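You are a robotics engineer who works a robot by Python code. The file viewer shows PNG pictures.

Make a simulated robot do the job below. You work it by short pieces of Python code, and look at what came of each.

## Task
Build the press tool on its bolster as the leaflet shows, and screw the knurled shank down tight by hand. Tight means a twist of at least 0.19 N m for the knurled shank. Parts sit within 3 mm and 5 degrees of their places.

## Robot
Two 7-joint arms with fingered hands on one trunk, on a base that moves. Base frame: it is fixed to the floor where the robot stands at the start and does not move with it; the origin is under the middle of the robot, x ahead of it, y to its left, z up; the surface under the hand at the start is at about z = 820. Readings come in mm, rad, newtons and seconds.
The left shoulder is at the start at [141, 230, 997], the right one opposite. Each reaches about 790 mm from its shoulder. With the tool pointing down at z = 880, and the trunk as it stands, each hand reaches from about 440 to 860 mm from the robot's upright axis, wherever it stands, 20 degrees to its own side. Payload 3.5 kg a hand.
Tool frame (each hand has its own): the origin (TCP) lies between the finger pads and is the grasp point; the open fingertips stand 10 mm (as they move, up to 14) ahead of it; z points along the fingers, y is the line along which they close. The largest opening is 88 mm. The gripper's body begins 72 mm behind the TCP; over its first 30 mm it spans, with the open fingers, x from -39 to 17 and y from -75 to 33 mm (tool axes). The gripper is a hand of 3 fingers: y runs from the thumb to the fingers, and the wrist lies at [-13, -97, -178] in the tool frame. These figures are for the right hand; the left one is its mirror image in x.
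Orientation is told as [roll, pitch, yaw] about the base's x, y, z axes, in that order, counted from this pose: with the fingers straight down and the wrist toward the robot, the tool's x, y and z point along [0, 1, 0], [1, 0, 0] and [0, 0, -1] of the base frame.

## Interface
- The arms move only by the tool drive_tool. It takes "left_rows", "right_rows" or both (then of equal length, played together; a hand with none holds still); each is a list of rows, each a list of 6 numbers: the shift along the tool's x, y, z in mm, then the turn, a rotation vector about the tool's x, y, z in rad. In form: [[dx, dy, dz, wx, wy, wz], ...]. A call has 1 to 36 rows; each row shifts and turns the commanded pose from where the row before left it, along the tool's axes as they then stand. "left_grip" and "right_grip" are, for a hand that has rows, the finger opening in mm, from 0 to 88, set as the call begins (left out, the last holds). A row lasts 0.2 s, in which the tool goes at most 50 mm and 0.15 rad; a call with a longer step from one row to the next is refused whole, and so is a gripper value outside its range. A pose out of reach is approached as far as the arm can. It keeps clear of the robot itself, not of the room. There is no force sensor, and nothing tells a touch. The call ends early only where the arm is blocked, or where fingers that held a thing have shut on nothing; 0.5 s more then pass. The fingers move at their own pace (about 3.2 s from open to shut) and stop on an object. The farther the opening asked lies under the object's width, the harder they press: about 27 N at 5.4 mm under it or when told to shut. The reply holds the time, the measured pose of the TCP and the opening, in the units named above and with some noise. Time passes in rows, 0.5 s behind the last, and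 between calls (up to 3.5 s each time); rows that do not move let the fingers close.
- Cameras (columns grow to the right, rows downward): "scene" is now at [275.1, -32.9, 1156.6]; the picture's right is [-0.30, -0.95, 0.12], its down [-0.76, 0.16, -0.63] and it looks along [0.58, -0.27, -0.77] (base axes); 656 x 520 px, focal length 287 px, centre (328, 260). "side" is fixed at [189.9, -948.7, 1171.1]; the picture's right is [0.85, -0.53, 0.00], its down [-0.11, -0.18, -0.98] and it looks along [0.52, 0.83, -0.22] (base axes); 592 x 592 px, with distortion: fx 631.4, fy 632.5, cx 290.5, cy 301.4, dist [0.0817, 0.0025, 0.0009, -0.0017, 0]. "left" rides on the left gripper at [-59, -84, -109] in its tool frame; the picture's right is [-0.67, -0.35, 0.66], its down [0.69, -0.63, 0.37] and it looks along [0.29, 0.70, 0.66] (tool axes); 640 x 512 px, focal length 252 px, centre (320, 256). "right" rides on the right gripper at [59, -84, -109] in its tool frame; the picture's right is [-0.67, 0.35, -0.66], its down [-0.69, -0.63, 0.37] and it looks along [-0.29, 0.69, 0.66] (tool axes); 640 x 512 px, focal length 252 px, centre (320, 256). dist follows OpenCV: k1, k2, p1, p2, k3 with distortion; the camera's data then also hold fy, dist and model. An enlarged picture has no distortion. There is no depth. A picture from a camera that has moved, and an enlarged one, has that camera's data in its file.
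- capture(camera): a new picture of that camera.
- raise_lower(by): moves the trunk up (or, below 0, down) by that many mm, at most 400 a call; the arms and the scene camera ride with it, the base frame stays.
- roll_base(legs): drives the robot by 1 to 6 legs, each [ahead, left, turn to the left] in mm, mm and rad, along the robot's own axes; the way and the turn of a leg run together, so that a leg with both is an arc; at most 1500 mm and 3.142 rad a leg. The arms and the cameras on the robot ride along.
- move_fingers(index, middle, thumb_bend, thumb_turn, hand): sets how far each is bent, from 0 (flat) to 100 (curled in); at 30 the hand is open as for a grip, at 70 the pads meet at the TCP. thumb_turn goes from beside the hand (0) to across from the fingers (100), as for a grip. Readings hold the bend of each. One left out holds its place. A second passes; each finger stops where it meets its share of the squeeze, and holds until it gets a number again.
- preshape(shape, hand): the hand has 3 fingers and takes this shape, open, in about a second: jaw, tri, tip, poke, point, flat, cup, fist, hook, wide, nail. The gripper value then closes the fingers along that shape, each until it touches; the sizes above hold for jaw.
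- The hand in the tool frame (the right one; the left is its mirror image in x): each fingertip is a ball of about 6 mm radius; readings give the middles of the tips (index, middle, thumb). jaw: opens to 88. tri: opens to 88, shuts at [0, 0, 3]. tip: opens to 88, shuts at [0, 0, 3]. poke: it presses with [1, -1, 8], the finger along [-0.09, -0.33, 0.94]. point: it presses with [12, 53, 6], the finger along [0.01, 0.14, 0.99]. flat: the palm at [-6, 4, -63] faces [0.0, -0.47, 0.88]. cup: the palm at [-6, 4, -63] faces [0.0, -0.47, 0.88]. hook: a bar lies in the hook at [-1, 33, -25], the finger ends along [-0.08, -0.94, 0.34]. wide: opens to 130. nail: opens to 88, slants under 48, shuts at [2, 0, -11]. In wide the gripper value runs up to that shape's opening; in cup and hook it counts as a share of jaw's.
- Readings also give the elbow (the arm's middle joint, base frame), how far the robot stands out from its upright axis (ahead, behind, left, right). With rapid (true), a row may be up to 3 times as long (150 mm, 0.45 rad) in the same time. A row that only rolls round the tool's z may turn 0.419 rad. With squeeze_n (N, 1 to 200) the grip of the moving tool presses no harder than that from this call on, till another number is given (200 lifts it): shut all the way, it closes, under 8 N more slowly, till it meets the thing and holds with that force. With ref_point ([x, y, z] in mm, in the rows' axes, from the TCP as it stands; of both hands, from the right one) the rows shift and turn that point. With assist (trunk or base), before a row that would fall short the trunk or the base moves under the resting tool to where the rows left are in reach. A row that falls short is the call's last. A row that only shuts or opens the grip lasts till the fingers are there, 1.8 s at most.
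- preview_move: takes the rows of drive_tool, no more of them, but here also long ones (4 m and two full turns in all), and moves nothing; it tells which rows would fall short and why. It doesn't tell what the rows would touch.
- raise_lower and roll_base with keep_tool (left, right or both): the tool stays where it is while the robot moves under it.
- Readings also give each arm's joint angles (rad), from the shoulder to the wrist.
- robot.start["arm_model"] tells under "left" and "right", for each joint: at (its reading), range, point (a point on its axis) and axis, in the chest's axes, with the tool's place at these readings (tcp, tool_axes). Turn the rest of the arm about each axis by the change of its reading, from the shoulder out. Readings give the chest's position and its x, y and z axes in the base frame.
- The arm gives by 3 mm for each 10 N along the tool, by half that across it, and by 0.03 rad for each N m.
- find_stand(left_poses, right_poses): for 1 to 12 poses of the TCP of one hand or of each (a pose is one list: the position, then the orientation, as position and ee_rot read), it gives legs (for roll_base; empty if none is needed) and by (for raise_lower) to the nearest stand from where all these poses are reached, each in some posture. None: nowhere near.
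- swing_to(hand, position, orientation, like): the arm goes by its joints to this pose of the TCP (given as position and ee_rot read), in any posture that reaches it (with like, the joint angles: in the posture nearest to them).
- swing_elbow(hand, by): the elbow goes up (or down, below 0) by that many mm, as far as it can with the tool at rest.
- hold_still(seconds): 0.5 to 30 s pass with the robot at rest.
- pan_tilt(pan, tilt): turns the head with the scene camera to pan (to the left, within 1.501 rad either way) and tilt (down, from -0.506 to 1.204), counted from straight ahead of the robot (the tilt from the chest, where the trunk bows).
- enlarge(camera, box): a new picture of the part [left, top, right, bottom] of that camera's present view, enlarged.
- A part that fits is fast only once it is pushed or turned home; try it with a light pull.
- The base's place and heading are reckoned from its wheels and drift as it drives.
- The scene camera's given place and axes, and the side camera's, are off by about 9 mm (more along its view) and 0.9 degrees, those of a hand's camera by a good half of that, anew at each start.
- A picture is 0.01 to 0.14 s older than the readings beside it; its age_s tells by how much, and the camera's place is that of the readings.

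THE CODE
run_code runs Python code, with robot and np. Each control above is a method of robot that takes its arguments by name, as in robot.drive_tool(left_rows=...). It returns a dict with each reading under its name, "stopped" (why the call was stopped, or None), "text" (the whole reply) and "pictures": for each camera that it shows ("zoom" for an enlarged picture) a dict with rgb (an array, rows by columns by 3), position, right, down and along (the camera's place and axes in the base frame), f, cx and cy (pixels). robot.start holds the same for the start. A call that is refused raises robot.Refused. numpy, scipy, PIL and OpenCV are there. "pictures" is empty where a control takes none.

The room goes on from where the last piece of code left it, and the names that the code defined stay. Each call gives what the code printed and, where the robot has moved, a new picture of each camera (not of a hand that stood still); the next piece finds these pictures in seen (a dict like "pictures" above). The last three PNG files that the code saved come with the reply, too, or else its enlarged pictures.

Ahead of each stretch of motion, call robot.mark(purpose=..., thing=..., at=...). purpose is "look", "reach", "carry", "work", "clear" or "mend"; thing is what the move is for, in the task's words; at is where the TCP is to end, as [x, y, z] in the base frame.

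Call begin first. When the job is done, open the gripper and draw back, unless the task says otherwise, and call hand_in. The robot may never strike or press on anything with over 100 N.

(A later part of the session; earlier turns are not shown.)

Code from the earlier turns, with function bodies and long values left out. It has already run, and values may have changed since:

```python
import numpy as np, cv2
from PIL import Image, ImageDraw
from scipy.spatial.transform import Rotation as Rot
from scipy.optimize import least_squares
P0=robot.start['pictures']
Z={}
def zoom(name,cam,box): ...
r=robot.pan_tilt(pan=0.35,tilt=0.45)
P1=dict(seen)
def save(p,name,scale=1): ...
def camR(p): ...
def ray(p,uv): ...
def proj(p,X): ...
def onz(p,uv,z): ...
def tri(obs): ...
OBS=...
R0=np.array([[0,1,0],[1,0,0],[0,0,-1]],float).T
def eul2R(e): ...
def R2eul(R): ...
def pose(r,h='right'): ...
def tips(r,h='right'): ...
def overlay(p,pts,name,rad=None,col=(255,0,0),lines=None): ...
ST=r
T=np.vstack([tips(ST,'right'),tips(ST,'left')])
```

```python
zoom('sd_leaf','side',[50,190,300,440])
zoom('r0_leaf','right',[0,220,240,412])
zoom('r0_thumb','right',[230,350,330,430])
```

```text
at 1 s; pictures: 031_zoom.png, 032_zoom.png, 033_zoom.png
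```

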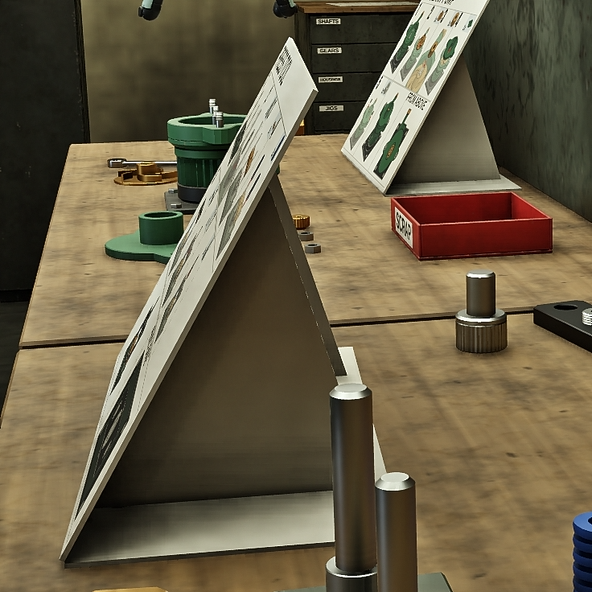

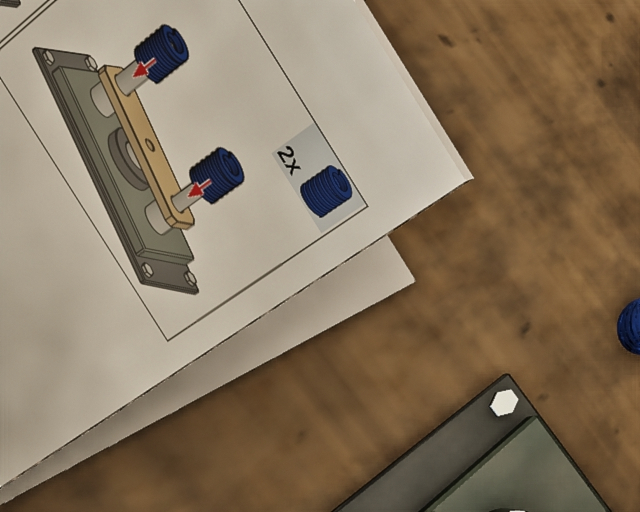

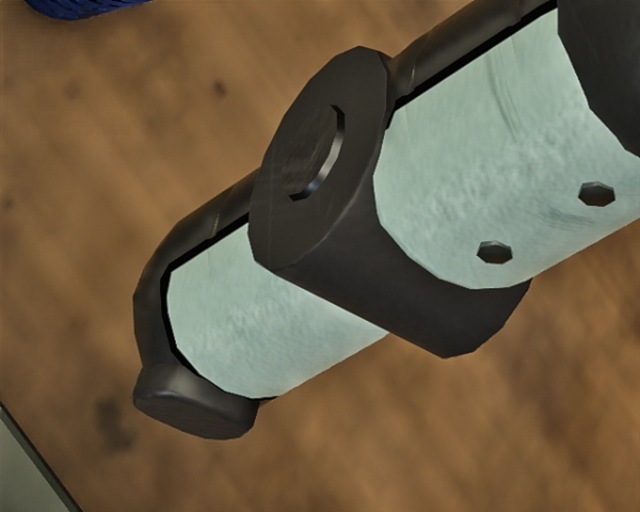

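```python
Z['s0']=P0['scene'];Z['r0']=P0['right'];Z['l0']=P0['left'];Z['sd']=P0['side'];Z['sc1']=P1['scene']
def camof(n):
    if n.startswith('sd'): return 'side'
    return {'s':'scene','r':'right','l':'left'}[n[0]]
CAMS=['scene','side','right','left']
CAL={c:np.zeros(6) for c in CAMS}
def corr(p,c,x=None):
    x=CAL[c] if x is None else x
    R=camR(p);q=dict(p);R2=R@Rot.from_rotvec(x[3:]).as_matrix()
    q['position']=np.array(p['position'])+R@x[:3];q['right'],q['down'],q['along']=R2.T
    return q
def C(n): return corr(Z[n],camof(n))
OBS['lfTR']=[('s0',(404,69.5)),('r0_leaf',(466,181)),('sd_leaf',(313,89))]
OBS['lfTL']=[('sc1',(291,66)),('sd_leaf',(289,38))]
OBS['lfBR']=[('s0',(349,376)),('sc1',(593,506)),('sd_leaf',(60,558))]
KN=[ # known points: picture, uv, X, sigma mm
('r0_tips',(263,88),T[0],1),('r0_tips',(296,123),T[1],1),('r0_thumb',(225,305),T[2],1.5),
('sd_tips',(494,238),T[0],1),('sd_tips',(516,242),T[1],1),('sd_tips',(247,236),T[2],1),('sd_tips',(77,343),T[5],1),
('sc1_tips',(425,194),T[3],1),('sc1_tips',(342,209),T[4],1),('sc1_tips',(214,364),T[5],1)]
PR=[]
def BA(OBS,KN,extra=None,verbose=True):
    names=list(OBS)
    X0=np.array([tri([(C(n),uv) for n,uv in OBS[k]])[0] for k in names])
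    sig={'scene':[5,5,8,.009,.009,.009],'side':[5,5,8,.009,.009,.009],'right':[3,3,4,.005,.005,.005],'left':[3,3,4,.005,.005,.005]}
    def res(v):
        cal={c:v[6*i:6*i+6] for i,c in enumerate(CAMS)};X=dict(zip(names,v[24:].reshape(-1,3)))
        cache={}
        def cp(n):
            if n not in cache: cache[n]=corr(Z[n],camof(n),cal[camof(n)])
            return cache[n]
        out=[]
        for k in names:
            for n,uv in OBS[k]:
                p=cp(n);s=np.hypot(1.0,0.0008*p['f'])
                out+=list((proj(p,X[k])[0]-uv)/s)
        for n,uv,Xk,s in KN:
            p=cp(n);out+=list((proj(p,Xk)[0]-uv)*((Xk-p['position'])@p['along'])/p['f']/s)
        for c in CAMS: out+=list(cal[c]/sig[c])
        if extra: out+=extra(X)
        return np.array(out)
    v0=np.r_[np.concatenate([CAL[c] for c in CAMS]),X0.ravel()]
    s=least_squares(res,v0,x_scale=np.r_[np.tile([1,1,1,.002,.002,.002],4),np.ones(X0.size)],loss='soft_l1',f_scale=2)
    for i,c in enumerate(CAMS): CAL[c]=s.x[6*i:6*i+6]
    sd=np.sqrt(np.diag(np.linalg.inv(s.jac.T@s.jac)))
    X=dict(zip(names,s.x[24:].reshape(-1,3)))
    if verbose:
        print('rms',np.sqrt(np.mean(s.fun**2)))
        for i,c in enumerate(CAMS): print(c,CAL[c][:3],CAL[c][3:]*1000,'sd',sd[6*i:6*i+3],sd[6*i+3:6*i+6]*1000)
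        for i,k in enumerate(names): print(k,X[k].round(1),sd[24+3*i:27+3*i].round(1),tri([(C(n),uv) for n,uv in OBS[k]])[1])
    return X
def extra(X):
    o=[(X['pA'][2]-X['pB'][2])/1.0,(X['spr1'][2]-X['spr2'][2])/.5,(X['stS'][2]-X['stL'][2])/.2,(X['tpS'][2]-X['tpL'][2])/.2]
    o+=[(X['bolt1'][2]-X[b][2])/.2 for b in('bolt2','bolt3','bolt4')]
    return o
W=BA(OBS,KN,extra)
```

```text
rms 0.48334062803971717
scene [ 6.143 -2.816  3.4  ] [-1.128 -7.755 -2.057] sd [1.052 1.29  1.035] [2.928 3.489 2.215]
side [-6.194  2.781 -0.069] [-0.822  2.252  2.248] sd [1.907 1.932 3.128] [2.218 2.153 2.508]
right [ 1.109 -3.581  0.626] [2.394 0.791 4.787] sd [0.8   0.818 1.075] [2.903 2.822 2.06 ]
left [-0.841  5.872 -5.853] [-0.535 -4.306  8.483] sd [2.333 2.61  1.88 ] [4.009 4.001 3.172]
pA [ 459.5 -312.3  957.6] [0.8 0.9 1. ] [0.2, 0.2, 0.1]
pB [ 425.2 -432.4  957.5] [1.  1.5 1.1] [0.3, 0.3]
seat [ 441.8 -373.1  857.1] [1.1 1.2 1.4] [0.3, 0.4, 0.3]
bolt1 [ 515.1 -276.   832.8] [1.2 1.  1.5] [0.4, 0.4]
bolt2 [ 432.4 -252.4  832.7] [1.  0.9 1.5] [0.1, 0.1]
bolt3 [ 451.9 -494.   832.8] [1.3 1.6 1.5] [0.2, 0.2]
bolt4 [ 368.5 -470.2  832.8] [1.3 1.6 1.5] [0.8, 0.8]
spr1 [ 599.2 -324.3  864.6] [1.2 1.  1.3] [0.5, 0.1, 0.4]
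spr2 [ 708.1 -538.7  864.7] [1.8 1.8 1.4] [0.1, 0.1]
stS [ 369.8 -217.6  831.7] [1.  0.9 1.5] [0.2, 0.2]
stM [ 344.6 -274.9  831.8] [1.1 1.1 1.5] [0.1, 0.1]
stL [ 319.3 -331.7  831.7] [1.1 1.2 1.5] [0.1, 0.1]
punch [ 771.8 -245.8  916.3] [1.5 1.1 1.3] [0.4, 0.1, 0.3]
die [939.2  -0.4 842.8] [2.7 2.  2. ] [0.4, 0.5, 0.5]
tpS [873.2  48.9 837.3] [2.5 2.2 2. ] [0.3, 0.1, 0.3]
tpM [878.1 110.  847. ] [2.7 2.6 2.1] [0.1, 0.2, 0.2]
tpL [882.2 171.2 837.3] [2.7 2.9 2. ] [0.1, 0.1, 0.1]
shank [780.1 144.8 887.7] [2.5 3.  2.2] [0.2, 0.2]
blk1 [ 725.7 -232.1  867.3] [1.5 1.1 1.4] [0.2, 0.2, 0.4]
blk2 [ 758.4 -292.2  867.4] [1.6 1.2 1.4] [0.6, 0.1, 0.5]
blk3 [ 785.6 -199.6  867.9] [1.7 1.2 1.5] [0.6, 0.2, 0.4]
lfTR [ 502.  -179.3 1085.5] [0.7 0.6 0.7] [0.3, 0.3, 0.4]
lfTL [ 645.4  214.5 1084.8] [2.2 2.2 1.1] [0.1, 0.1]
lfBR [ 360.5 -128.9  826.5] [1.2 1.  1.6] [0.2, 0.2, 0.1]
at 1 s; pictures: none, as the robot has not moved
```

```python
print('front edge',[onz(C('s0'),uv,820).round(0) for uv in [(0,429),(330,428),(655,427)]], onz(C('sc1'),(197,307),820))
print('wall foot',[onz(C('s0'),uv,820).round(0) for uv in [(393,137),(632,161)]],onz(C('r0'),(192,73),820),onz(C('r0'),(454,464),820),onz(C('sd'),(352,315),820),onz(C('sd'),(591,463),820))
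o,d=ray(C('sd'),(355,156));Wc=onz(C('sd'),(352,315),820);t=np.linalg.norm((Wc-o)[:2])/np.linalg.norm(d[:2]);print('wall top',o+t*d)
print('leaf foot back right',onz(C('r0_leaf'),(415,282),823))
def width(n,uv1,uv2,X):
    p=C(n);o,d1=ray(p,uv1);_,d2=ray(p,uv2)
    # vertical cylinder: horizontal angular width
    a=np.arctan2(d1[1],d1[0])-np.arctan2(d2[1],d2[0]);D=np.linalg.norm((X-o)[:2]);return round(2*D*np.sin(abs(a)/2),1)
print('pA d',width('sd_base',(223,100),(267,100),W['pA']),'pB d',width('sd_base',(270,200),(312,200),W['pB']),'collar',width('sd_base',(257,370),(334,370),W['pB']))
print('seat OD',width('sd_base',(200,320),(341,320),W['seat']),'ID',np.linalg.norm(onz(C('r0_base'),(345,388),857)-onz(C('r0_base'),(392,303),857)))
print('spring',width('sd_parts',(196,407),(290,407),W['spr1']),'ID',width('sd_parts',(216,405),(270.5,405),W['spr1']),'spring2 ID',width('sd_spring2',(246,174),(374,192),W['spr2']))
print('die',width('sd_parts',(387,180),(431,180),W['die']),'punch head',width('sd_parts',(435,190),(475,190),W['punch']),'punch body',width('sd_parts',(439,240),(468,240),W['punch']))
print('shank',width('sd_parts',(56,100),(95,100),W['shank']),width('sd_parts',(42,150),(110,150),W['shank']),'boss',width('sd_parts',(208,138),(253,138),W['tpM']))
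for uv in [(72,121),(554,198),(573,214),(614,327),(601,344),(75,262),(54,238),(54,138)]: print(onz(C('s0_strip'),uv,831.5).round(1))
for uv in [(208,98),(274,95),(290,102),(486,319),(484,329),(434,345),(415,338)]: print(onz(C('r0_parts'),uv,837).round(1))
for a,b in [((92,186),(153,202)),((494,246),(571,276)),((306,221),(349,233))]: print(np.linalg.norm(onz(C('s0_strip'),a,831.7)-onz(C('s0_strip'),b,831.7)))
for h in ['right','left']:
  for k,yaw in [('die',0),('tpM',0),('shank',0),('seat',-0.28),('stM',0)]:
    q=robot.find_stand(**{h+'_poses':[list(W[k])+[0,0,yaw]]});print(h,k,q['text'])
```

```text
front edge [array([402., 203., 820.]), array([318., -94., 820.]), array([ 214., -460.,  820.])] [445.989 352.95  820.   ]
wall foot [array([ 879., -433.,  820.]), array([  696., -1076.,   820.])] [1049.981  168.881  820.   ] [  693.438 -1075.896   820.   ] [1063.214  188.777  820.   ] [ 853.048 -541.493  820.   ]
wall top [1062.633  189.228 1178.777]
leaf foot back right [ 541.054 -195.192  823.   ]
pA d 19.9 pB d 16.0 collar 30.0
seat OD 60.1 ID 30.622415132467054
spring 37.9 ID 22.0 spring2 ID 21.6
die 27.6 punch head 18.9 punch body 13.8
shank 25.2 44.2 boss 29.8
[ 395.3 -213.5  831.5]
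[ 334.  -353.3  831.5]
[ 328.1 -355.7  831.5]
[ 296.6 -343.   831.5]
[ 293.8 -335.4  831.5]
[ 355.2 -194.3  831.5]
[ 363.1 -191.4  831.5]
[ 391.5 -205.3  831.5]
[863.6 191.1 837. ]
[903.  188.1 837. ]
[908.6 182.8 837. ]
[897.5  33.  837. ]
[889.9  28.1 837. ]
[850.3  30.7 837. ]
[843.6  38.2 837. ]
18.46908370551552
22.50967048167895
12.888412263169487
right die legs: [[150.0, 150.0, 0.0], [0.0, 0.0, 0.524]]
by: 0.0
right tpM legs: [[150.0, 150.0, 0.0], [0.0, 0.0, 0.262]]
by: 0.0
right shank legs: [[150.0, 150.0, 0.0]]
by: 0.0
right seat legs: []
by: 0.0
right stM legs: []
by: 200.0
left die legs: [[150.0, 0.0, 0.0], [0.0, 0.0, -0.524]]
by: 0.0
left tpM legs: [[150.0, 0.0, 0.0], [0.0, 0.0, -0.262]]
by: 0.0
left shank legs: [[75.0, -75.0, 0.0]]
by: 0.0
left seat legs: [[0.0, -150.0, 0.0]]
by: 0.0
left stM legs: [[-75.0, -75.0, 0.0]]
by: 0.0
at 1 s; pictures: scene, side
```

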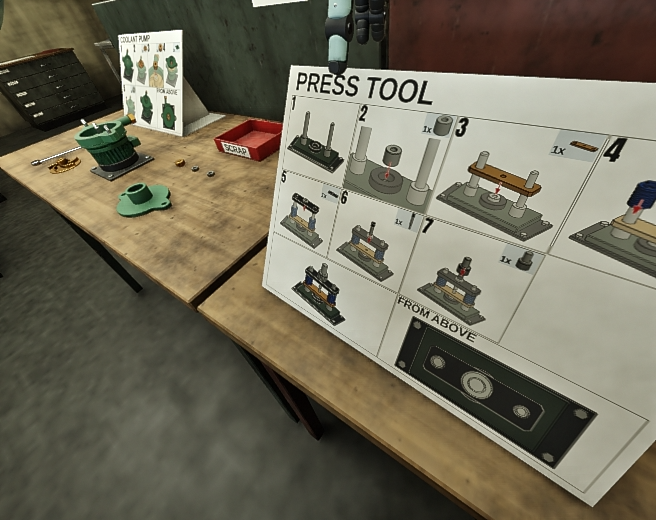

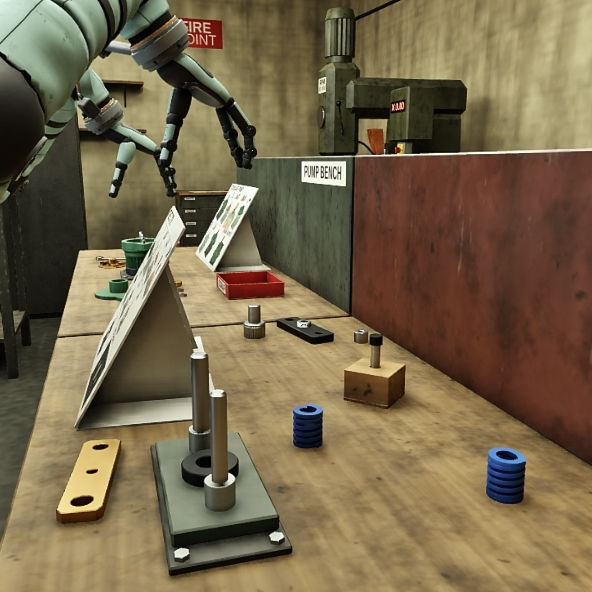

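```python
AM=robot.start['arm_model']
def rotm(a,t):
    K=np.array([[0,-a[2],a[1]],[a[2],0,-a[0]],[-a[1],a[0],0]]);return np.eye(3)+np.sin(t)*K+(1-np.cos(t))*K@K
ARM={}
for h in AM:
    m=AM[h];ax=np.array(m['axis']);ax/=np.linalg.norm(ax,axis=1)[:,None]
    u_,s_,v_=np.linalg.svd(np.array(m['tool_axes']).T)
    ARM[h]=dict(at=np.array(m['at']),rng=np.array(m['range']),pt=np.array(m['point']),ax=ax,tcp=np.array(m['tcp']),R=u_@v_)
def chest(r):
    u_,s_,v_=np.linalg.svd(np.array(r['chest axes']).T);return np.array(r['chest position'],float),u_@v_
def fk(q,ch,h='right'):
    m=ARM[h];R=ch[1].copy();t=ch[0].copy();P=[];A=[]
    for i in range(7):
        P.append(R@m['pt'][i]+t);A.append(R@m['ax'][i])
        Ri=rotm(m['ax'][i],q[i]-m['at'][i]);t=t+R@(m['pt'][i]-Ri@m['pt'][i]);R=R@Ri
    return R@m['tcp']+t,R@m['R'],np.array(P),np.array(A)
def ik(p,R,ch,q0,h='right',it=60,mid=0.0):
    m=ARM[h];q=np.array(q0,float);lo,hi=m['rng'].T
    for k in range(it):
        x,Rx,P,A=fk(q,ch,h);e=np.r_[(p-x)/300,Rot.from_matrix(R@Rx.T).as_rotvec()]
        if np.linalg.norm(e)<1e-4 and (mid==0 or k>8):break
        J=np.vstack([np.cross(A,x-P).T/300,A.T]);Ji=J.T@np.linalg.inv(J@J.T+1e-3*np.eye(6))
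        dq=Ji@e
        if mid and k<=6: 
            z=(q-(lo+hi)/2)/((hi-lo)/2);dq+=(np.eye(7)-Ji@J)@(-mid*z**3)
        s=np.abs(dq).max()
        if s>0.4:dq*=0.4/s
        q=np.clip(q+dq,lo+.01,hi-.01)
    x,Rx,P,A=fk(q,ch,h);e=np.r_[(p-x)/300,Rot.from_matrix(R@Rx.T).as_rotvec()]
    return q,np.linalg.norm(e)
for h in ['right','left']:
    x,Rx,P,A=fk(ST[h+'_joint angles'],chest(ST),h);print(x,R2eul(Rx));print(P)
# common points of shoulder and wrist axes
def closest(P,A):
    M=[np.eye(3)-np.outer(a,a) for a in A];X=np.linalg.solve(sum(M),sum(m@p for m,p in zip(M,P)));return X,[np.linalg.norm(m@(X-p)).round(1) for m,p in zip(M,P)]
m=ARM['right'];print(closest(m['pt'][:3],m['ax'][:3]),closest(m['pt'][4:],m['ax'][4:]),closest(m['pt'][2:5],m['ax'][2:5]))
TH=np.arctan2(-188,663);Rt=Rot.from_euler('z',TH).as_matrix();print(TH)
for k in W: print(k,(W[k]@Rt).round(1))
print(robot.preview_move(right_rows=[[0,0,100,0,0,0],[0,400,200,0,0,0]])['text'])
```

```text
[ 501.441 -242.346 1173.006] [ 0.001 -0.003  0.   ]
[[ 115.927 -172.893  972.604]
 [ 132.648 -228.611 1006.627]
 [ 159.863 -296.34  1059.84 ]
 [ 239.927 -436.015 1198.988]
 [ 299.299 -391.699 1259.944]
 [ 404.014 -255.328 1350.57 ]
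 [ 437.306 -255.252 1306.703]]
[ 545.378  105.045 1120.158] [ 0.002 -0.003 -0.002]
[[ 115.854  173.107  972.598]
 [ 140.651  230.391  997.952]
 [ 207.263  274.444 1040.098]
 [ 369.91   352.965 1152.699]
 [ 409.683  286.186 1208.902]
 [ 448.04   117.629 1297.792]
 [ 481.252  117.668 1253.971]]
(array([  37.16 , -228.087,   30.287]), [np.float64(12.5), np.float64(7.7), np.float64(5.7)]) (array([ 166.304, -254.585,  456.812]), [np.float64(0.0), np.float64(0.0), np.float64(0.0)]) (array([  64.672, -455.542,  256.608]), [np.float64(15.1), np.float64(20.4), np.float64(15.1)])
-0.2763064386030973
pA [ 527.3 -175.1  957.6]
pB [ 527.  -300.   957.5]
seat [ 526.9 -238.5  857.1]
bolt1 [ 570.8 -125.   832.8]
bolt2 [ 484.9 -124.9  832.7]
bolt3 [ 569.6 -352.   832.8]
bolt4 [ 482.8 -351.8  832.8]
spr1 [ 664.9 -148.5  864.6]
spr2 [ 828.2 -325.1  864.7]
stS [ 415.1 -108.4  831.7]
stM [ 406.5 -170.4  831.8]
stL [ 397.7 -232.   831.7]
punch [809.6 -25.9 916.3]
die [903.7 255.8 842.8]
tpS [826.8 285.2 837.3]
tpM [814.8 345.4 847. ]
tpL [802.  405.4 837.3]
shank [711.1 352.1 887.7]
blk1 [761.5 -25.3 867.3]
blk2 [809.3 -74.2 867.4]
blk3 [810.2  22.3 867.9]
lfTR [ 531.8  -35.6 1085.5]
lfTL [ 562.4  382.4 1084.8]
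lfBR [382.  -25.6 826.5]
right hand would fall short: row 2 (row 2: joint 7 at its end (1 is at the shoulder); short by 138.0 mm and 0.0 rad; no clear posture reaches the last pose from here; it does with the base 200.0 mm ahead and 0.0 to the left; with assist the robot looks for a place from which the rows are in reach)
right fingertips at the last pose, as now bent (base frame): [[955.0, -238.0, 868.0], [956.0, -252.0, 867.0], [856.0, -242.0, 869.0]]
at 1 s; pictures: scene, side
```

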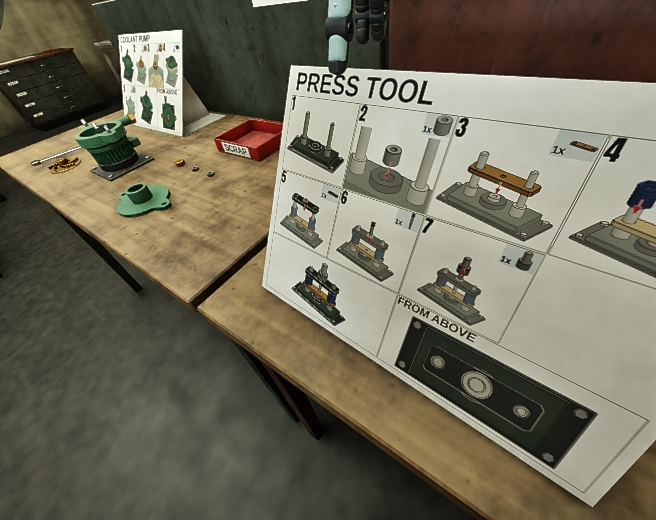

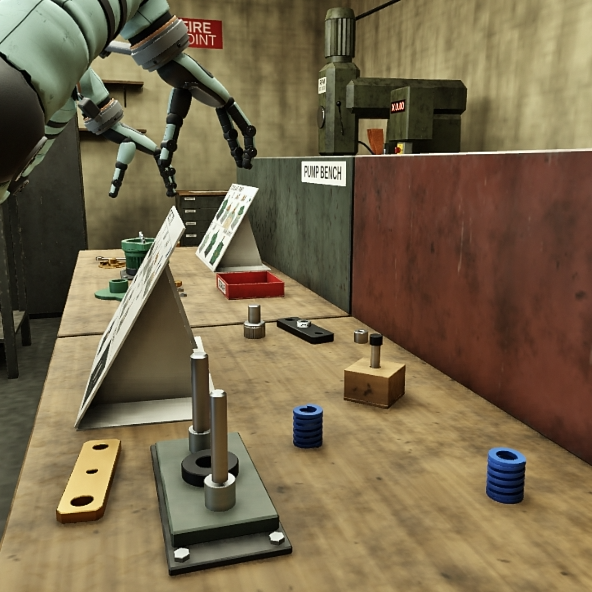

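```python
for h in ['right','left']:
    x,Rx,P,A=fk(ST[h+'_joint angles'],chest(ST),h)
    ARM[h]['tcp']=ARM[h]['tcp']+ARM[h]['R']@(Rx.T@(np.array(ST[h+'_position'])-x))
print('legs',onz(C('sc1'),(314,437),0)@Rt,onz(C('s0'),(527,458),0)@Rt,onz(C('s0'),(168,455),0)@Rt)
robot.mark(purpose='reach',thing='die button',at=[939,0,835])
ST=robot.raise_lower(by=300)
ST=robot.pan_tilt(pan=-0.28,tilt=1.0)
print(ST['text'])
```

```text
legs [361.19  422.502   0.   ] [ 366.051 -810.198    0.   ] [387.075 422.33    0.   ]
time_s: 7.1
left_position: [551.8, 104.7, 1415.5]
left_ee_rot: [0.002, 0.006, 0.0]
left_finger_gap: 87.7
left_shape: jaw
left_bend: [30.0, 30.0, 30.0, 97.0]
left_fingertips: [[-4.6, 48.6, 2.4], [9.1, 50.2, 2.5], [0.5, -50.0, 1.0]]
left_joint angles: [2.007, 0.836, -1.262, 1.272, 2.082, -1.85, 1.468]
left_elbow: [279.0, 320.3, 1487.9]
right_position: [507.1, -242.9, 1467.0]
right_ee_rot: [0.003, -0.002, 0.0]
right_finger_gap: 87.5
right_shape: jaw
right_bend: [30.0, 30.0, 30.0, 97.0]
right_fingertips: [[5.7, 48.6, 2.8], [-9.0, 49.9, 3.5], [0.1, -51.0, 1.4]]
right_joint angles: [2.377, 1.208, -1.787, 1.388, -1.745, 1.625, -3.004]
right_elbow: [183.3, -393.7, 1541.7]
trunk travel left (down, up): [-380.0, 75.0]
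robot x, y, heading: [0.5, -1.0, 0.001]
stands out: [615.0, 230.0, 385.0, 474.0]
chest position: [-20.8, -1.3, 1306.2]
chest axes: [[0.9998, 0.0, -0.0186], [0.0, 1.0, 0.0004], [0.0186, -0.0004, 0.9998]]
head pan, tilt: [-0.281, 0.998]
at 7 s; pictures: scene, right, left, side
```

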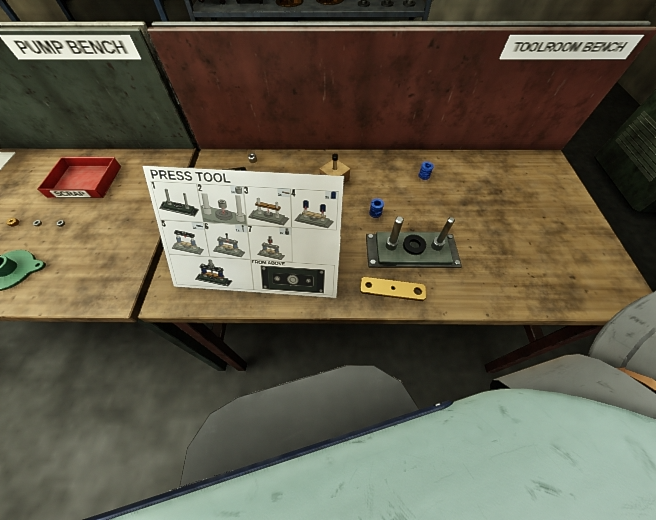

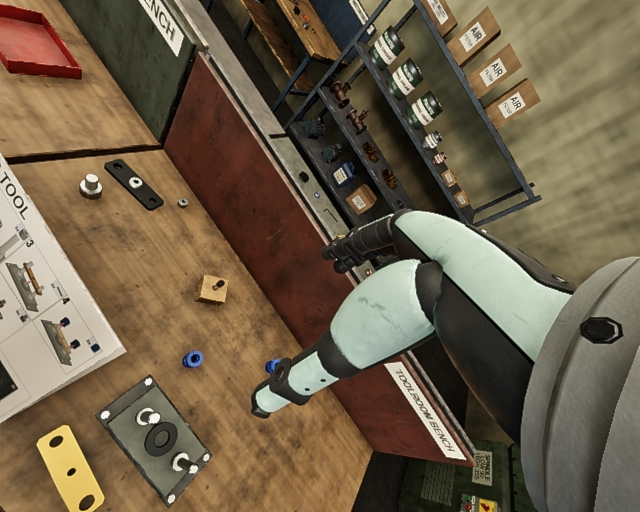

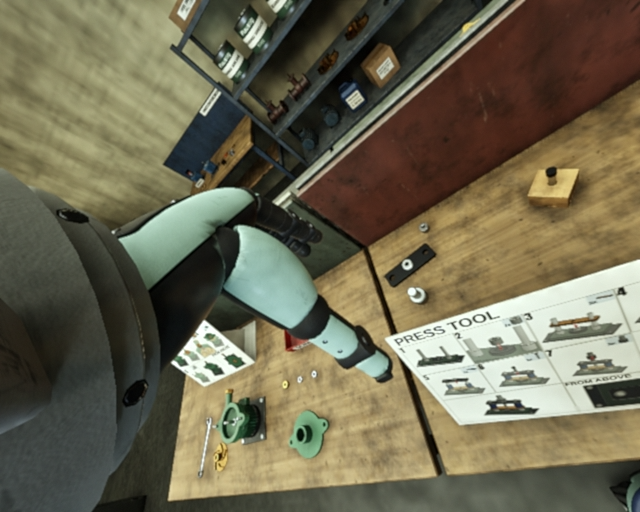

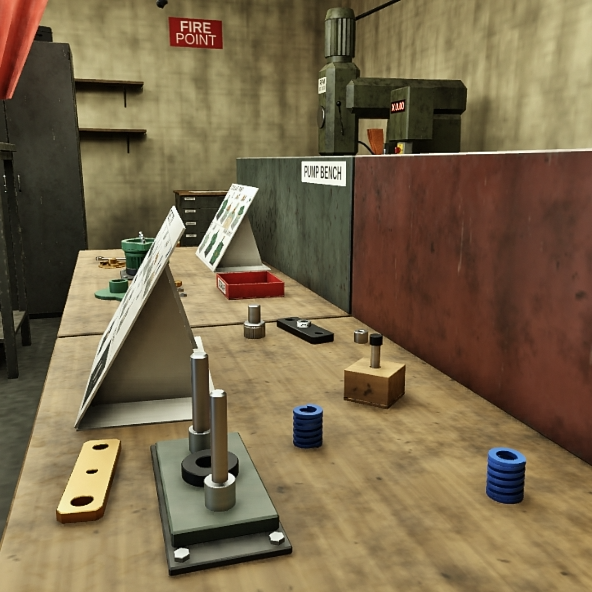

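```python
Z['s2']=seen['scene'];Z['r2']=seen['right'];Z['l2']=seen['left']
print(Z['s2']['position'])
for z in (200,300,400):
    print(z,[onz(C('s2'),uv,z)[:2].round(0) for uv in [(181,485),(188,440),(212,412),(240,397),(347,366),(372,366),(400,378),(417,408)]], onz(C('s0'),(335,505),z))
def zat(name,cam,X,size,pic=None):
    p=corr(pic or seen[cam],cam);u,v=proj(p,X)[0];H,Wd=p['rgb'].shape[:2];w=size;h_=size*H/Wd
    l=np.clip(u-w/2,0,Wd-w);t=np.clip(v-h_/2,0,H-h_)
    return zoom(name,cam,[l,t,l+w,t+h_])
zat('s2_base','scene',W['seat']+[-30,20,0],120)
zat('s2_far','scene',(W['die']+W['punch'])/2,120)
zat('r2_base','right',W['seat']+[-30,20,0],190)
zat('r2_parts','right',W['tpM'],125)
zat('l2_parts','left',W['tpM'],110)
zoom('x','side',[0,0,150,150]);zoom('x','left',[520,416,640,512]);zoom('x','scene',[150,300,450,520])
```

```text
[  75.3  -21.9 1491.6]
200 [array([ 80., 516.]), array([213., 488.]), array([285., 394.]), array([309., 280.]), array([ 306., -177.]), array([ 277., -281.]), array([ 199., -378.]), array([  76., -398.])] [ 224.165 -153.9    200.   ]
300 [array([ 80., 474.]), array([203., 448.]), array([269., 361.]), array([291., 256.]), array([ 288., -166.]), array([ 262., -261.]), array([ 190., -351.]), array([  77., -370.])] [ 229.73  -142.004  300.   ]
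400 [array([ 79., 431.]), array([192., 408.]), array([253., 329.]), array([273., 232.]), array([ 271., -154.]), array([ 246., -242.]), array([ 181., -324.]), array([  77., -341.])] [ 235.295 -130.107  400.   ]
at 7 s; pictures: 055_zoom.png, 056_zoom.png, 057_zoom.png
```

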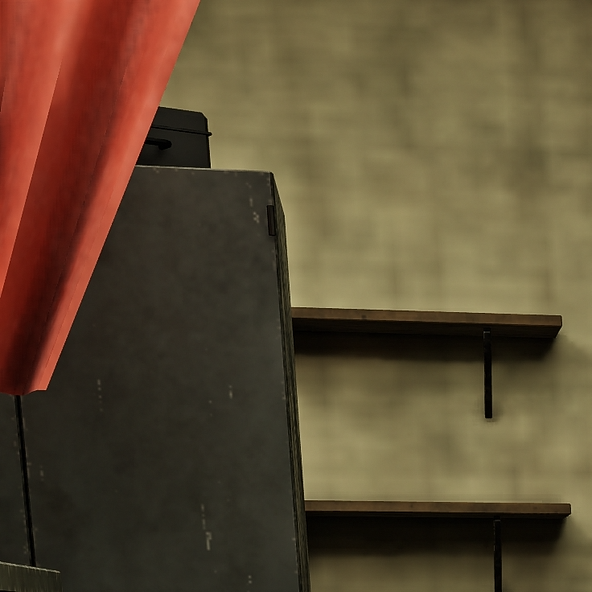

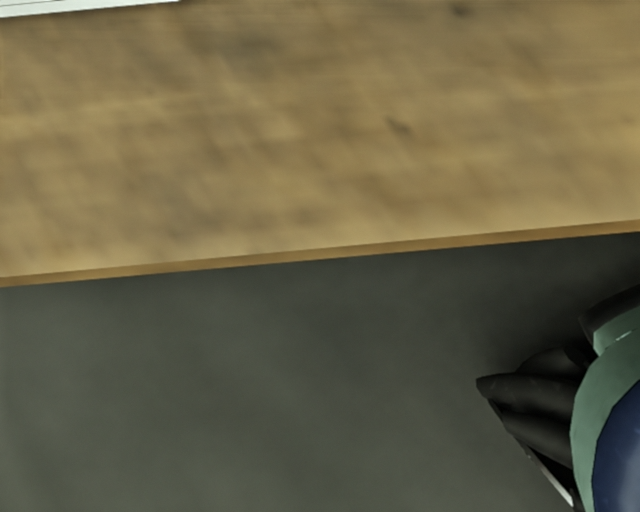

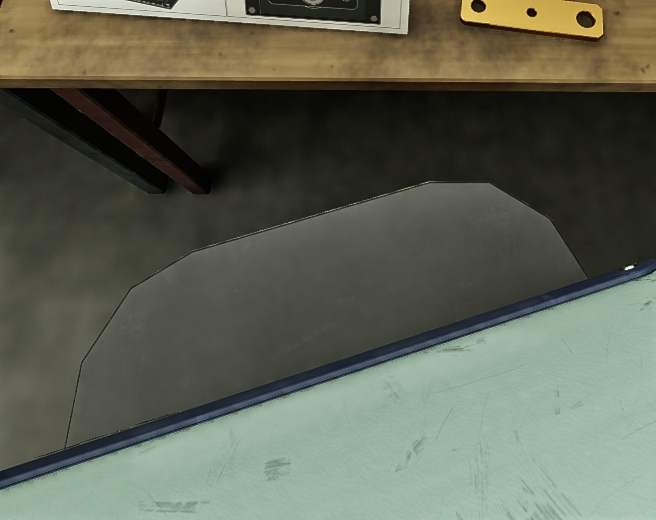

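```python
def rows_from(p,R,poses):
    rows=[]
    for p2,R2 in poses:
        rows.append(list(map(float,np.r_[R.T@(np.array(p2)-p),Rot.from_matrix(R.T@R2).as_rotvec()])));p,R=np.array(p2,float),R2
    return rows
print('wheel',[onz(C('l2'),(520+478*120/640,416+380*120/640),z) for z in (50,100,150)],[onz(C('l2'),(520+570*120/640,416+430*120/640),z) for z in (150,250)])
p,R=pose(ST,'left')
for z in (760,):
    poses=[([400,330,1000],eul2R([0,0,0])),([50,330,z],eul2R([0,0,-0.0]))]+[([50,y,z],eul2R([0,0,0])) for y in range(280,60,-20)]
    q=robot.preview_move(left_rows=rows_from(p,R,poses));print(q['text'])
    poses=[([400,330,1000],eul2R([0,0,0])),([300,200,z+60],eul2R([0,0,-0.5])),([300,0,z+60],eul2R([0,0,-1.57]))]+[([x,0,z+60],eul2R([0,0,-1.57])) for x in range(280,0,-20)]
    q=robot.preview_move(left_rows=rows_from(p,R,poses));print(q['text'])
print(q.keys())
```

```text
wheel [array([215.654, 185.938,  50.   ]), array([223.936, 181.29 , 100.   ]), array([232.218, 176.642, 150.   ])] [array([203.308, 157.544, 150.   ]), array([221.971, 149.635, 250.   ])]
left hand would fall short: row 8, 9, 10, 11, 12, 13 (row 8: the arm would meet the robot's body; short by 4.0 mm and 0.0 rad; no clear posture reaches the last pose from here; it does with the base -71.0 mm ahead and -71.0 to the left and the trunk moved by -150.0; with assist the robot looks for a place from which the rows are in reach)
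left fingertips at the last pose, as now bent (base frame): [[101.0, 75.0, 757.0], [102.0, 89.0, 756.0], [2.0, 80.0, 758.0]]
left hand would fall short: row 13, 14, 15, 16, 17 (row 13: the arm would meet the robot's body; short by 23.0 mm and 0.0 rad; no clear posture reaches the last pose from here; it does with the base -141.0 mm ahead and 141.0 to the left; with assist the robot looks for a place from which the rows are in reach)
left fingertips at the last pose, as now bent (base frame): [[16.0, -49.0, 817.0], [30.0, -50.0, 816.0], [21.0, 50.0, 818.0]]
dict_keys(['stopped', 'text', 'left hand would fall short', 'left fingertips at the last pose, as now bent (base frame)', 'pictures'])
at 7 s; pictures: scene, side
```

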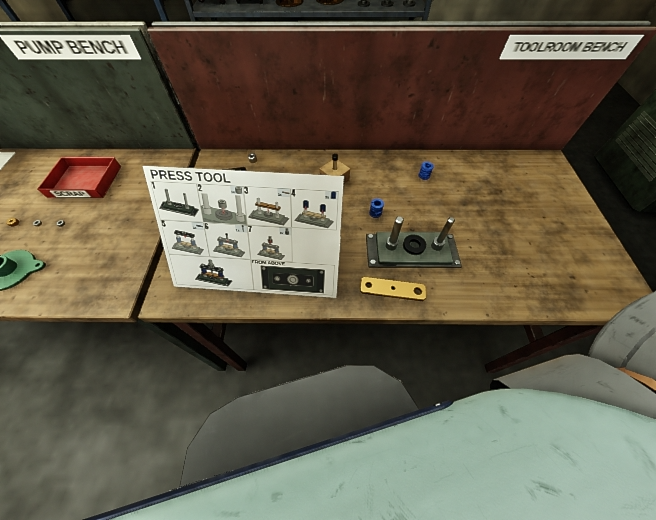

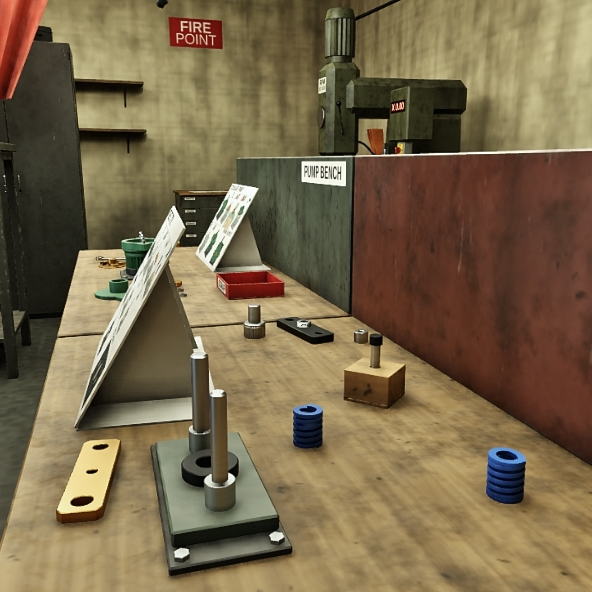

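```python
import re
def probe(z,ang,off=0):
    d=np.array([np.cos(ang),np.sin(ang),0]);s=np.array([-d[1],d[0],0])
    # fingers point to the trunk, hand hangs from above
    zt=-d*np.cos(0.3)+np.array([0,0,-1])*np.sin(0.3);yt=np.array([0,0,-1.])*np.cos(0.3)+d*np.sin(0.3);xt=np.cross(yt,zt);Rr=np.array([xt,yt,zt]).T
    rs=list(range(220,-40,-10))
    poses=[([380,300,1000],eul2R([0,0.4,ang*0.6])),(d*240+s*off+[0,0,z],Rr)]+[(d*r_+s*off+[0,0,z],Rr) for r_ in rs]
    t=robot.preview_move(left_rows=rows_from(p,R,poses))['text']
    m=re.search(r'\(row (\d+): ([^;]*); short by ([\d.]+)',t)
    if not m: return None
    i=int(m.group(1))
    return (rs[i-3]+float(m.group(3)) if i>=3 else None, m.group(2)[:34])
for z in (700,760,820,880):
    print(z,[(a,probe(z,np.radians(a))) for a in (0,30,60,90)],probe(z,np.radians(90),50))
```

```text
700 [(0, (None, 'the arm is stretched')), (30, (208.0, "the arm would meet the robot's bod")), (60, (221.0, "the arm would meet the robot's bod")), (90, (193.0, "the arm would meet the robot's bod"))] (193.0, "the arm would meet the robot's bod")
760 [(0, (154.0, "the arm would meet the robot's bod")), (30, (185.0, "the arm would meet the robot's bod")), (60, (194.0, "the arm would meet the robot's bod")), (90, (164.0, "the arm would meet the robot's bod"))] (164.0, "the arm would meet the robot's bod")
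820 [(0, (154.0, "the arm would meet the robot's bod")), (30, (185.0, "the arm would meet the robot's bod")), (60, (194.0, "the arm would meet the robot's bod")), (90, (165.0, "the arm would meet the robot's bod"))] (164.0, "the arm would meet the robot's bod")
880 [(0, (105.0, "the arm would meet the robot's bod")), (30, (141.0, "the arm would meet the robot's bod")), (60, (152.0, "the arm would meet the robot's bod")), (90, (131.0, "the arm would meet the robot's bod"))] (156.0, "the arm would meet the robot's bod")
at 7 s; pictures: scene, side
```

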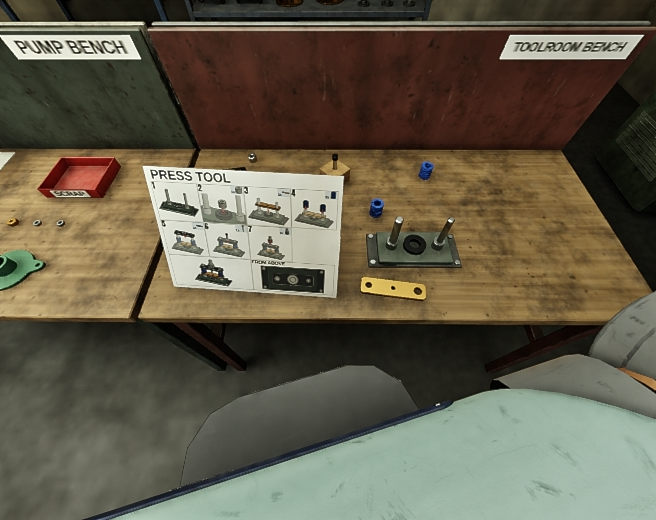

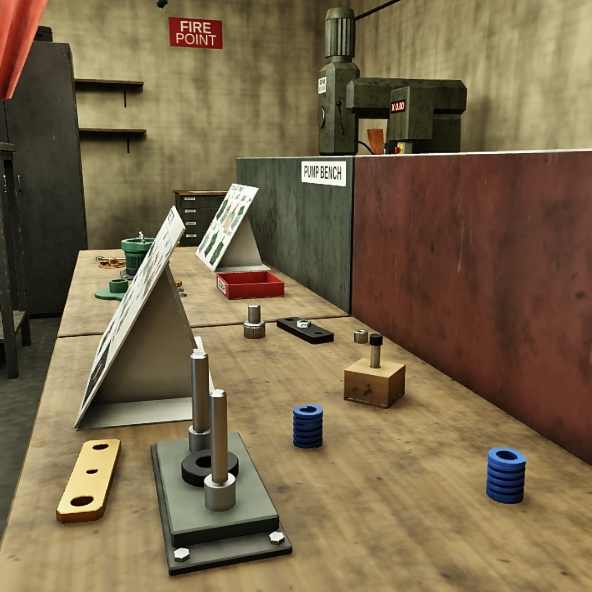

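```python
def Rz(a): return rotm([0,0,1],a)
def T2B(X): return Rt@np.array(X,float)
def B2T(X): return np.array(X,float)@Rt
def Rtool(yaw,pitch=0,roll=0): return eul2R([np.radians(roll),np.radians(pitch),np.radians(yaw)+TH])
def chest_at(u,v,phi,by=0):
    f=-by/300;c=np.array([-21.3+104*f,0,1306.2-321*f]);b=np.radians(1.07+20.25*f)
    Rb=Rz(np.radians(phi)+TH);return T2B([u,v,0])+Rb@c,Rb@rotm([0,1,0],b)
LF=np.array([W['lfTR']+(W['lfTL']-W['lfTR'])*t for t in np.linspace(0,1,22)])
def segd(a,b,Q):
    d=b-a;t=np.clip((Q-a)@d/(d@d),0,1);return np.linalg.norm(Q-a-t[:,None]*d,axis=1).min()
def leafclear(q,ch,h='left'):
    x,Rx,P,A=fk(q,ch,h);cam=x+Rx@[-59,-84,-109]
    return min(segd(P[1],P[3],LF)-58,segd(P[3],P[5],LF)-55,segd(P[5],x+Rx@[0,-20,-80],LF)-50,segd(cam,cam+1,LF)-30)
rng_=np.random.default_rng(0)
def sols(p,R,ch,n=14,h='left'):
    lo,hi=ARM[h]['rng'].T;out=[]
    for i in range(n):
        q0=rng_.uniform(lo*0.7+hi*.3-.6,hi*0.7+lo*.3+.6);q0[3]=1.2
        q,e=ik(p,R,ch,np.clip(q0,lo,hi),h,it=40,mid=0.3)
        if e<2e-3: out.append((round(min((q-lo).min(),(hi-q).min()),2),round(leafclear(q,ch,h)),q))
    return out
import time
TG={'die':([903.7,255.8,833],20),'tp':([815,345,830],11.7),'shank':([711,352,842],30),'spr2':([828,-325,850],-35),'punch':([810,-26,908],0),'seat0':([527,-238,858],0),'seat180':([527,-238,858],180),'st-8':([406,-170,828],-8),'st172':([406,-170,828],172),'up0':([527,-238,985],0),'up180':([527,-238,985],180)}
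for stand in [(150,70,-90,-70),(150,150,-90,-70)]:
    ch=chest_at(*stand);print(stand,B2T(fk(np.zeros(7),ch,'left')[2][1]))
    for k,(X,yaw) in TG.items():
        s=sols(T2B(X),Rtool(yaw),ch)
        s.sort(key=lambda a:-min(a[0]*200,a[1]))
        print('  ',k,len(s),s[0] if s else None, B2T(fk(s[0][2],ch,'left')[2][3]).round() if s else '')
```

```text
(150, 70, -90, -70) [ 390.874   32.006 1227.569]
   die 6 (np.float64(0.72), 86, array([-0.344,  1.629, -1.729,  1.288,  2.137,  0.511,  1.226])) [ 691.   77. 1229.]
   tp 9 (np.float64(0.26), 88, array([-0.896,  1.462, -1.254,  1.385, -0.679, -0.871, -1.86 ])) [ 671.  155. 1232.]
   shank 8 (np.float64(0.23), 25, array([-0.13 ,  0.032,  2.335,  1.795,  0.762, -1.6  ,  0.258])) [420. 121. 939.]
   spr2 12 (np.float64(0.98), 86, array([ 0.702,  1.586, -1.405,  1.339,  1.036, -0.588,  1.745])) [ 682.  -57. 1228.]
   punch 12 (np.float64(0.36), 53, array([ 1.027,  0.453,  2.205,  2.059, -0.07 , -1.505, -0.471])) [ 503. -214. 1073.]
   seat0 7 (np.float64(0.29), 24, array([ 0.495,  1.227, -0.975,  2.218,  1.61 , -2.446, -2.696])) [ 656.  -77. 1125.]
   seat180 11 (np.float64(0.7), 105, array([ 1.079,  1.631, -1.803,  1.815, -0.779,  0.8  ,  0.947])) [ 676.  -73. 1262.]
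   st-8 8 (np.float64(0.23), 112, array([-0.348, -0.113, -0.357,  2.284, -0.07 , -2.281,  2.177])) [344. 134. 946.]
   st172 9 (np.float64(0.37), 86, array([ 1.304,  1.42 , -2.19 ,  2.146, -0.933,  0.283,  1.359])) [ 652. -133. 1249.]
   up0 4 (np.float64(0.05), 116, array([ 1.302,  1.563, -1.534,  2.46 , -2.8  ,  2.248, -1.143])) [ 661. -108. 1281.]
   up180 10 (np.float64(0.54), 118, array([ 0.097,  1.883, -0.447,  1.972, -0.979,  1.137,  1.161])) [ 681.   -5. 1307.]
(150, 150, -90, -70) [ 390.874  112.006 1227.569]
   die 6 (np.float64(0.76), 17, array([-0.231,  0.357,  1.622,  1.443,  0.519, -1.422,  0.725])) [521. 212. 972.]
   tp 8 (np.float64(0.62), 95, array([-0.533,  1.654, -1.576,  1.629, -0.452, -0.904, -1.961])) [ 689.  168. 1244.]
   shank 11 (np.float64(0.15), 27, array([ 0.16 ,  0.083,  2.414,  2.004,  0.591, -1.672,  0.212])) [435. 112. 928.]
   spr2 10 (np.float64(0.74), 77, array([ 1.082,  1.35 , -1.829,  0.987, -1.998,  0.516, -1.919])) [ 650.  -55. 1210.]
   punch 8 (np.float64(0.52), 35, array([ 0.152,  0.223,  1.226,  1.997,  0.445, -1.972,  0.964])) [482.  81. 940.]
   seat0 3 (np.float64(0.11), 125, array([ 0.345, -0.294,  0.47 ,  1.93 , -0.291, -2.008,  1.613])) [309.  20. 949.]
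   seat180 9 (np.float64(0.76), 96, array([ 1.183,  1.44 , -1.81 ,  1.532, -0.757,  0.957,  0.929])) [ 656.  -46. 1241.]
   st-8 9 (np.float64(0.2), 121, array([-0.071, -0.202, -0.184,  2.082, -0.08 , -2.276,  2.092])) [326. 132. 933.]
   st172 9 (np.float64(0.52), 61, array([ 1.313,  1.317, -2.044,  1.909, -0.802,  0.499,  1.233])) [ 636.  -80. 1239.]
   up0 9 (np.float64(0.28), 133, array([ 1.615,  1.402, -1.825,  2.16 , -2.586,  2.026, -1.123])) [ 629.  -77. 1305.]
   up180 12 (np.float64(0.8), 90, array([ 0.594,  1.584, -0.709,  1.71 , -1.301,  1.42 ,  1.253])) [ 682.   24. 1236.]
at 7 s; pictures: none, as the robot has not moved
```

```python
def margin(q,h='left'):
    lo,hi=ARM[h]['rng'].T;return min((q-lo).min(),(hi-q).min())
def sweep(p,R,ch,q0,h='left',step=0.12,n=40):
    out=[q0]
    for sg in (1,-1):
        q=q0.copy();prev=None;lst=[]
        for i in range(n):
            x,Rx,P,A=fk(q,ch,h);J=np.vstack([np.cross(A,x-P).T/300,A.T]);nv=np.linalg.svd(J)[2][-1]
            if prev is None: nv=nv*sg*np.sign(nv[np.argmax(abs(nv))])
            elif nv@prev<0: nv=-nv
            prev=nv;q2,e=ik(p,R,ch,q+step*nv,h,it=6)
            if e>2e-3 or margin(q2,h)<0.02:break
            q=q2;lst.append(q)
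        out=out+lst if sg==1 else lst[::-1]+out
    return out
def best(X,yaw,ch,branch,pitch=0,roll=0,verbose=False):
    p,R=T2B(X),Rtool(yaw,pitch,roll);c=[]
    for j5 in (-2,-0.7,0.7,2):
      for j7 in (-2,0,2):
        q,e=ik(p,R,ch,[0.7,1.3,-1.3,1.5,j5,branch*1.2,j7],'left',it=30,mid=0.15)
        if e<2e-3 and np.sign(q[5])==branch and q[2]<0.5 and not any(np.linalg.norm(q-a)<0.3 for a in c):
            c+=sweep(p,R,ch,q)
    c=[q for q in c if np.sign(q[5])==branch and fk(q,ch,'left')[2][3][2]>1060]
    if not c: return None
    sc=[min(margin(q)*150,leafclear(q,ch)) for q in c];q=c[int(np.argmax(sc))]
    return round(margin(q),2),round(leafclear(q,ch)),q.round(2),B2T(fk(q,ch,'left')[2][3]).round()
t0=time.time()
for stand in [(150,85,-90,-30)]:
    ch=chest_at(*stand);print(stand)
    for k,(X,yaw) in TG.items():
        for b in (1,-1): print('  ',k,b,best(X,yaw,ch,b))
print(time.time()-t0)
```

```text
(150, 85, -90, -30)
   die 1 (np.float64(0.56), 111, array([-0.12,  1.53, -1.97,  1.22,  2.3 ,  0.47,  1.15]), array([ 690.,   91., 1238.]))
   die -1 (np.float64(0.78), 118, array([-0.37,  1.56, -1.59,  1.22, -0.54, -0.4 , -1.99]), array([ 689.,  113., 1250.]))
   tp 1 (np.float64(0.65), 91, array([-0.39,  1.42, -1.92,  1.35,  2.16,  0.97,  0.88]), array([ 679.,  139., 1219.]))
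   tp -1 (np.float64(0.69), 91, array([-0.41,  1.42, -1.88,  1.35, -0.47, -0.96, -1.76]), array([ 679.,  141., 1221.]))
   shank 1 (np.float64(0.24), 24, array([-0.06,  1.39, -2.33,  1.76,  2.39,  1.2 ,  0.9 ]), array([ 683.,   95., 1202.]))
   shank -1 (np.float64(0.18), 25, array([-0.03,  1.38, -2.38,  1.76, -0.08, -1.21, -1.55]), array([ 682.,   91., 1196.]))
   spr2 1 (np.float64(0.57), 118, array([ 0.99,  1.36, -1.98,  1.09, -2.29,  0.38, -1.46]), array([ 657.,  -92., 1248.]))
   spr2 -1 (np.float64(0.76), 114, array([ 0.9 ,  1.37, -1.8 ,  1.09,  1.06, -0.44,  1.79]), array([ 661.,  -81., 1241.]))
   punch 1 None
   punch -1 (np.float64(0.12), 118, array([ 1.16,  2.02, -2.4 ,  1.95,  0.58, -0.81,  2.88]), array([ 677.,   70., 1364.]))
   seat0 1 (np.float64(0.26), 134, array([ 1.42,  1.04, -2.25,  2.01, -2.61,  1.52, -0.49]), array([ 581., -191., 1279.]))
   seat0 -1 (np.float64(0.26), 132, array([ 1.4 ,  1.06, -2.23,  2.01,  1.43, -1.54, -2.74]), array([ 584., -188., 1277.]))
   seat180 1 (np.float64(0.88), 125, array([ 0.91,  1.45, -1.68,  1.61, -0.79,  0.83,  0.92]), array([ 668.,  -70., 1261.]))
   seat180 -1 (np.float64(0.52), 76, array([ 0.24,  1.3 , -0.7 ,  1.59,  2.34, -1.2 , -1.34]), array([ 673.,   -4., 1182.]))
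   st-8 1 (np.float64(0.22), 159, array([ 1.43,  0.56, -2.34,  2.1 , -2.6 ,  1.61, -0.09]), array([ 458., -248., 1231.]))
   st-8 -1 (np.float64(0.4), 124, array([ 1.25,  0.71, -2.13,  2.11,  1.52, -1.89, -2.29]), array([ 510., -222., 1198.]))
   st172 1 (np.float64(0.54), 79, array([ 1.09,  1.29, -2.03,  1.94, -0.86,  0.35,  1.25]), array([ 643., -117., 1250.]))
   st172 -1 (np.float64(0.53), 74, array([ 1.02,  1.31, -1.92,  1.94,  2.34, -0.4 , -1.6 ]), array([ 648., -107., 1243.]))
   up0 1 (np.float64(0.23), 154, array([ 1.81,  1.28, -2.33,  2.28, -2.48,  1.67, -0.69]), array([ 604., -149., 1379.]))
   up0 -1 (np.float64(0.23), 100, array([ 0.67,  1.33, -0.94,  2.29,  2.01, -2.63, -2.57]), array([ 662.,  -72., 1221.]))
   up180 1 (np.float64(0.68), 106, array([ 0.07,  1.45, -0.26,  1.83, -1.51,  1.45,  1.29]), array([ 688.,   24., 1230.]))
   up180 -1 (np.float64(0.47), 72, array([ 0.02,  1.26, -0.05,  1.82,  2.39, -1.7 , -0.84]), array([ 677.,   33., 1176.]))
1.8727185726165771
at 7 s; pictures: none, as the robot has not moved
```

```python
robot.mark(purpose='look',thing='floor beside the bench',at=[552,105,1415])
ST=robot.pan_tilt(pan=-1.5,tilt=0.5)
save(Z['s2_base'],'a.png');save(Z['r2_parts'],'b.png');save(Z['l2_parts'],'c.png')
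```

```text
at 9 s; pictures: scene, side, a.png, b.png, c.png
```

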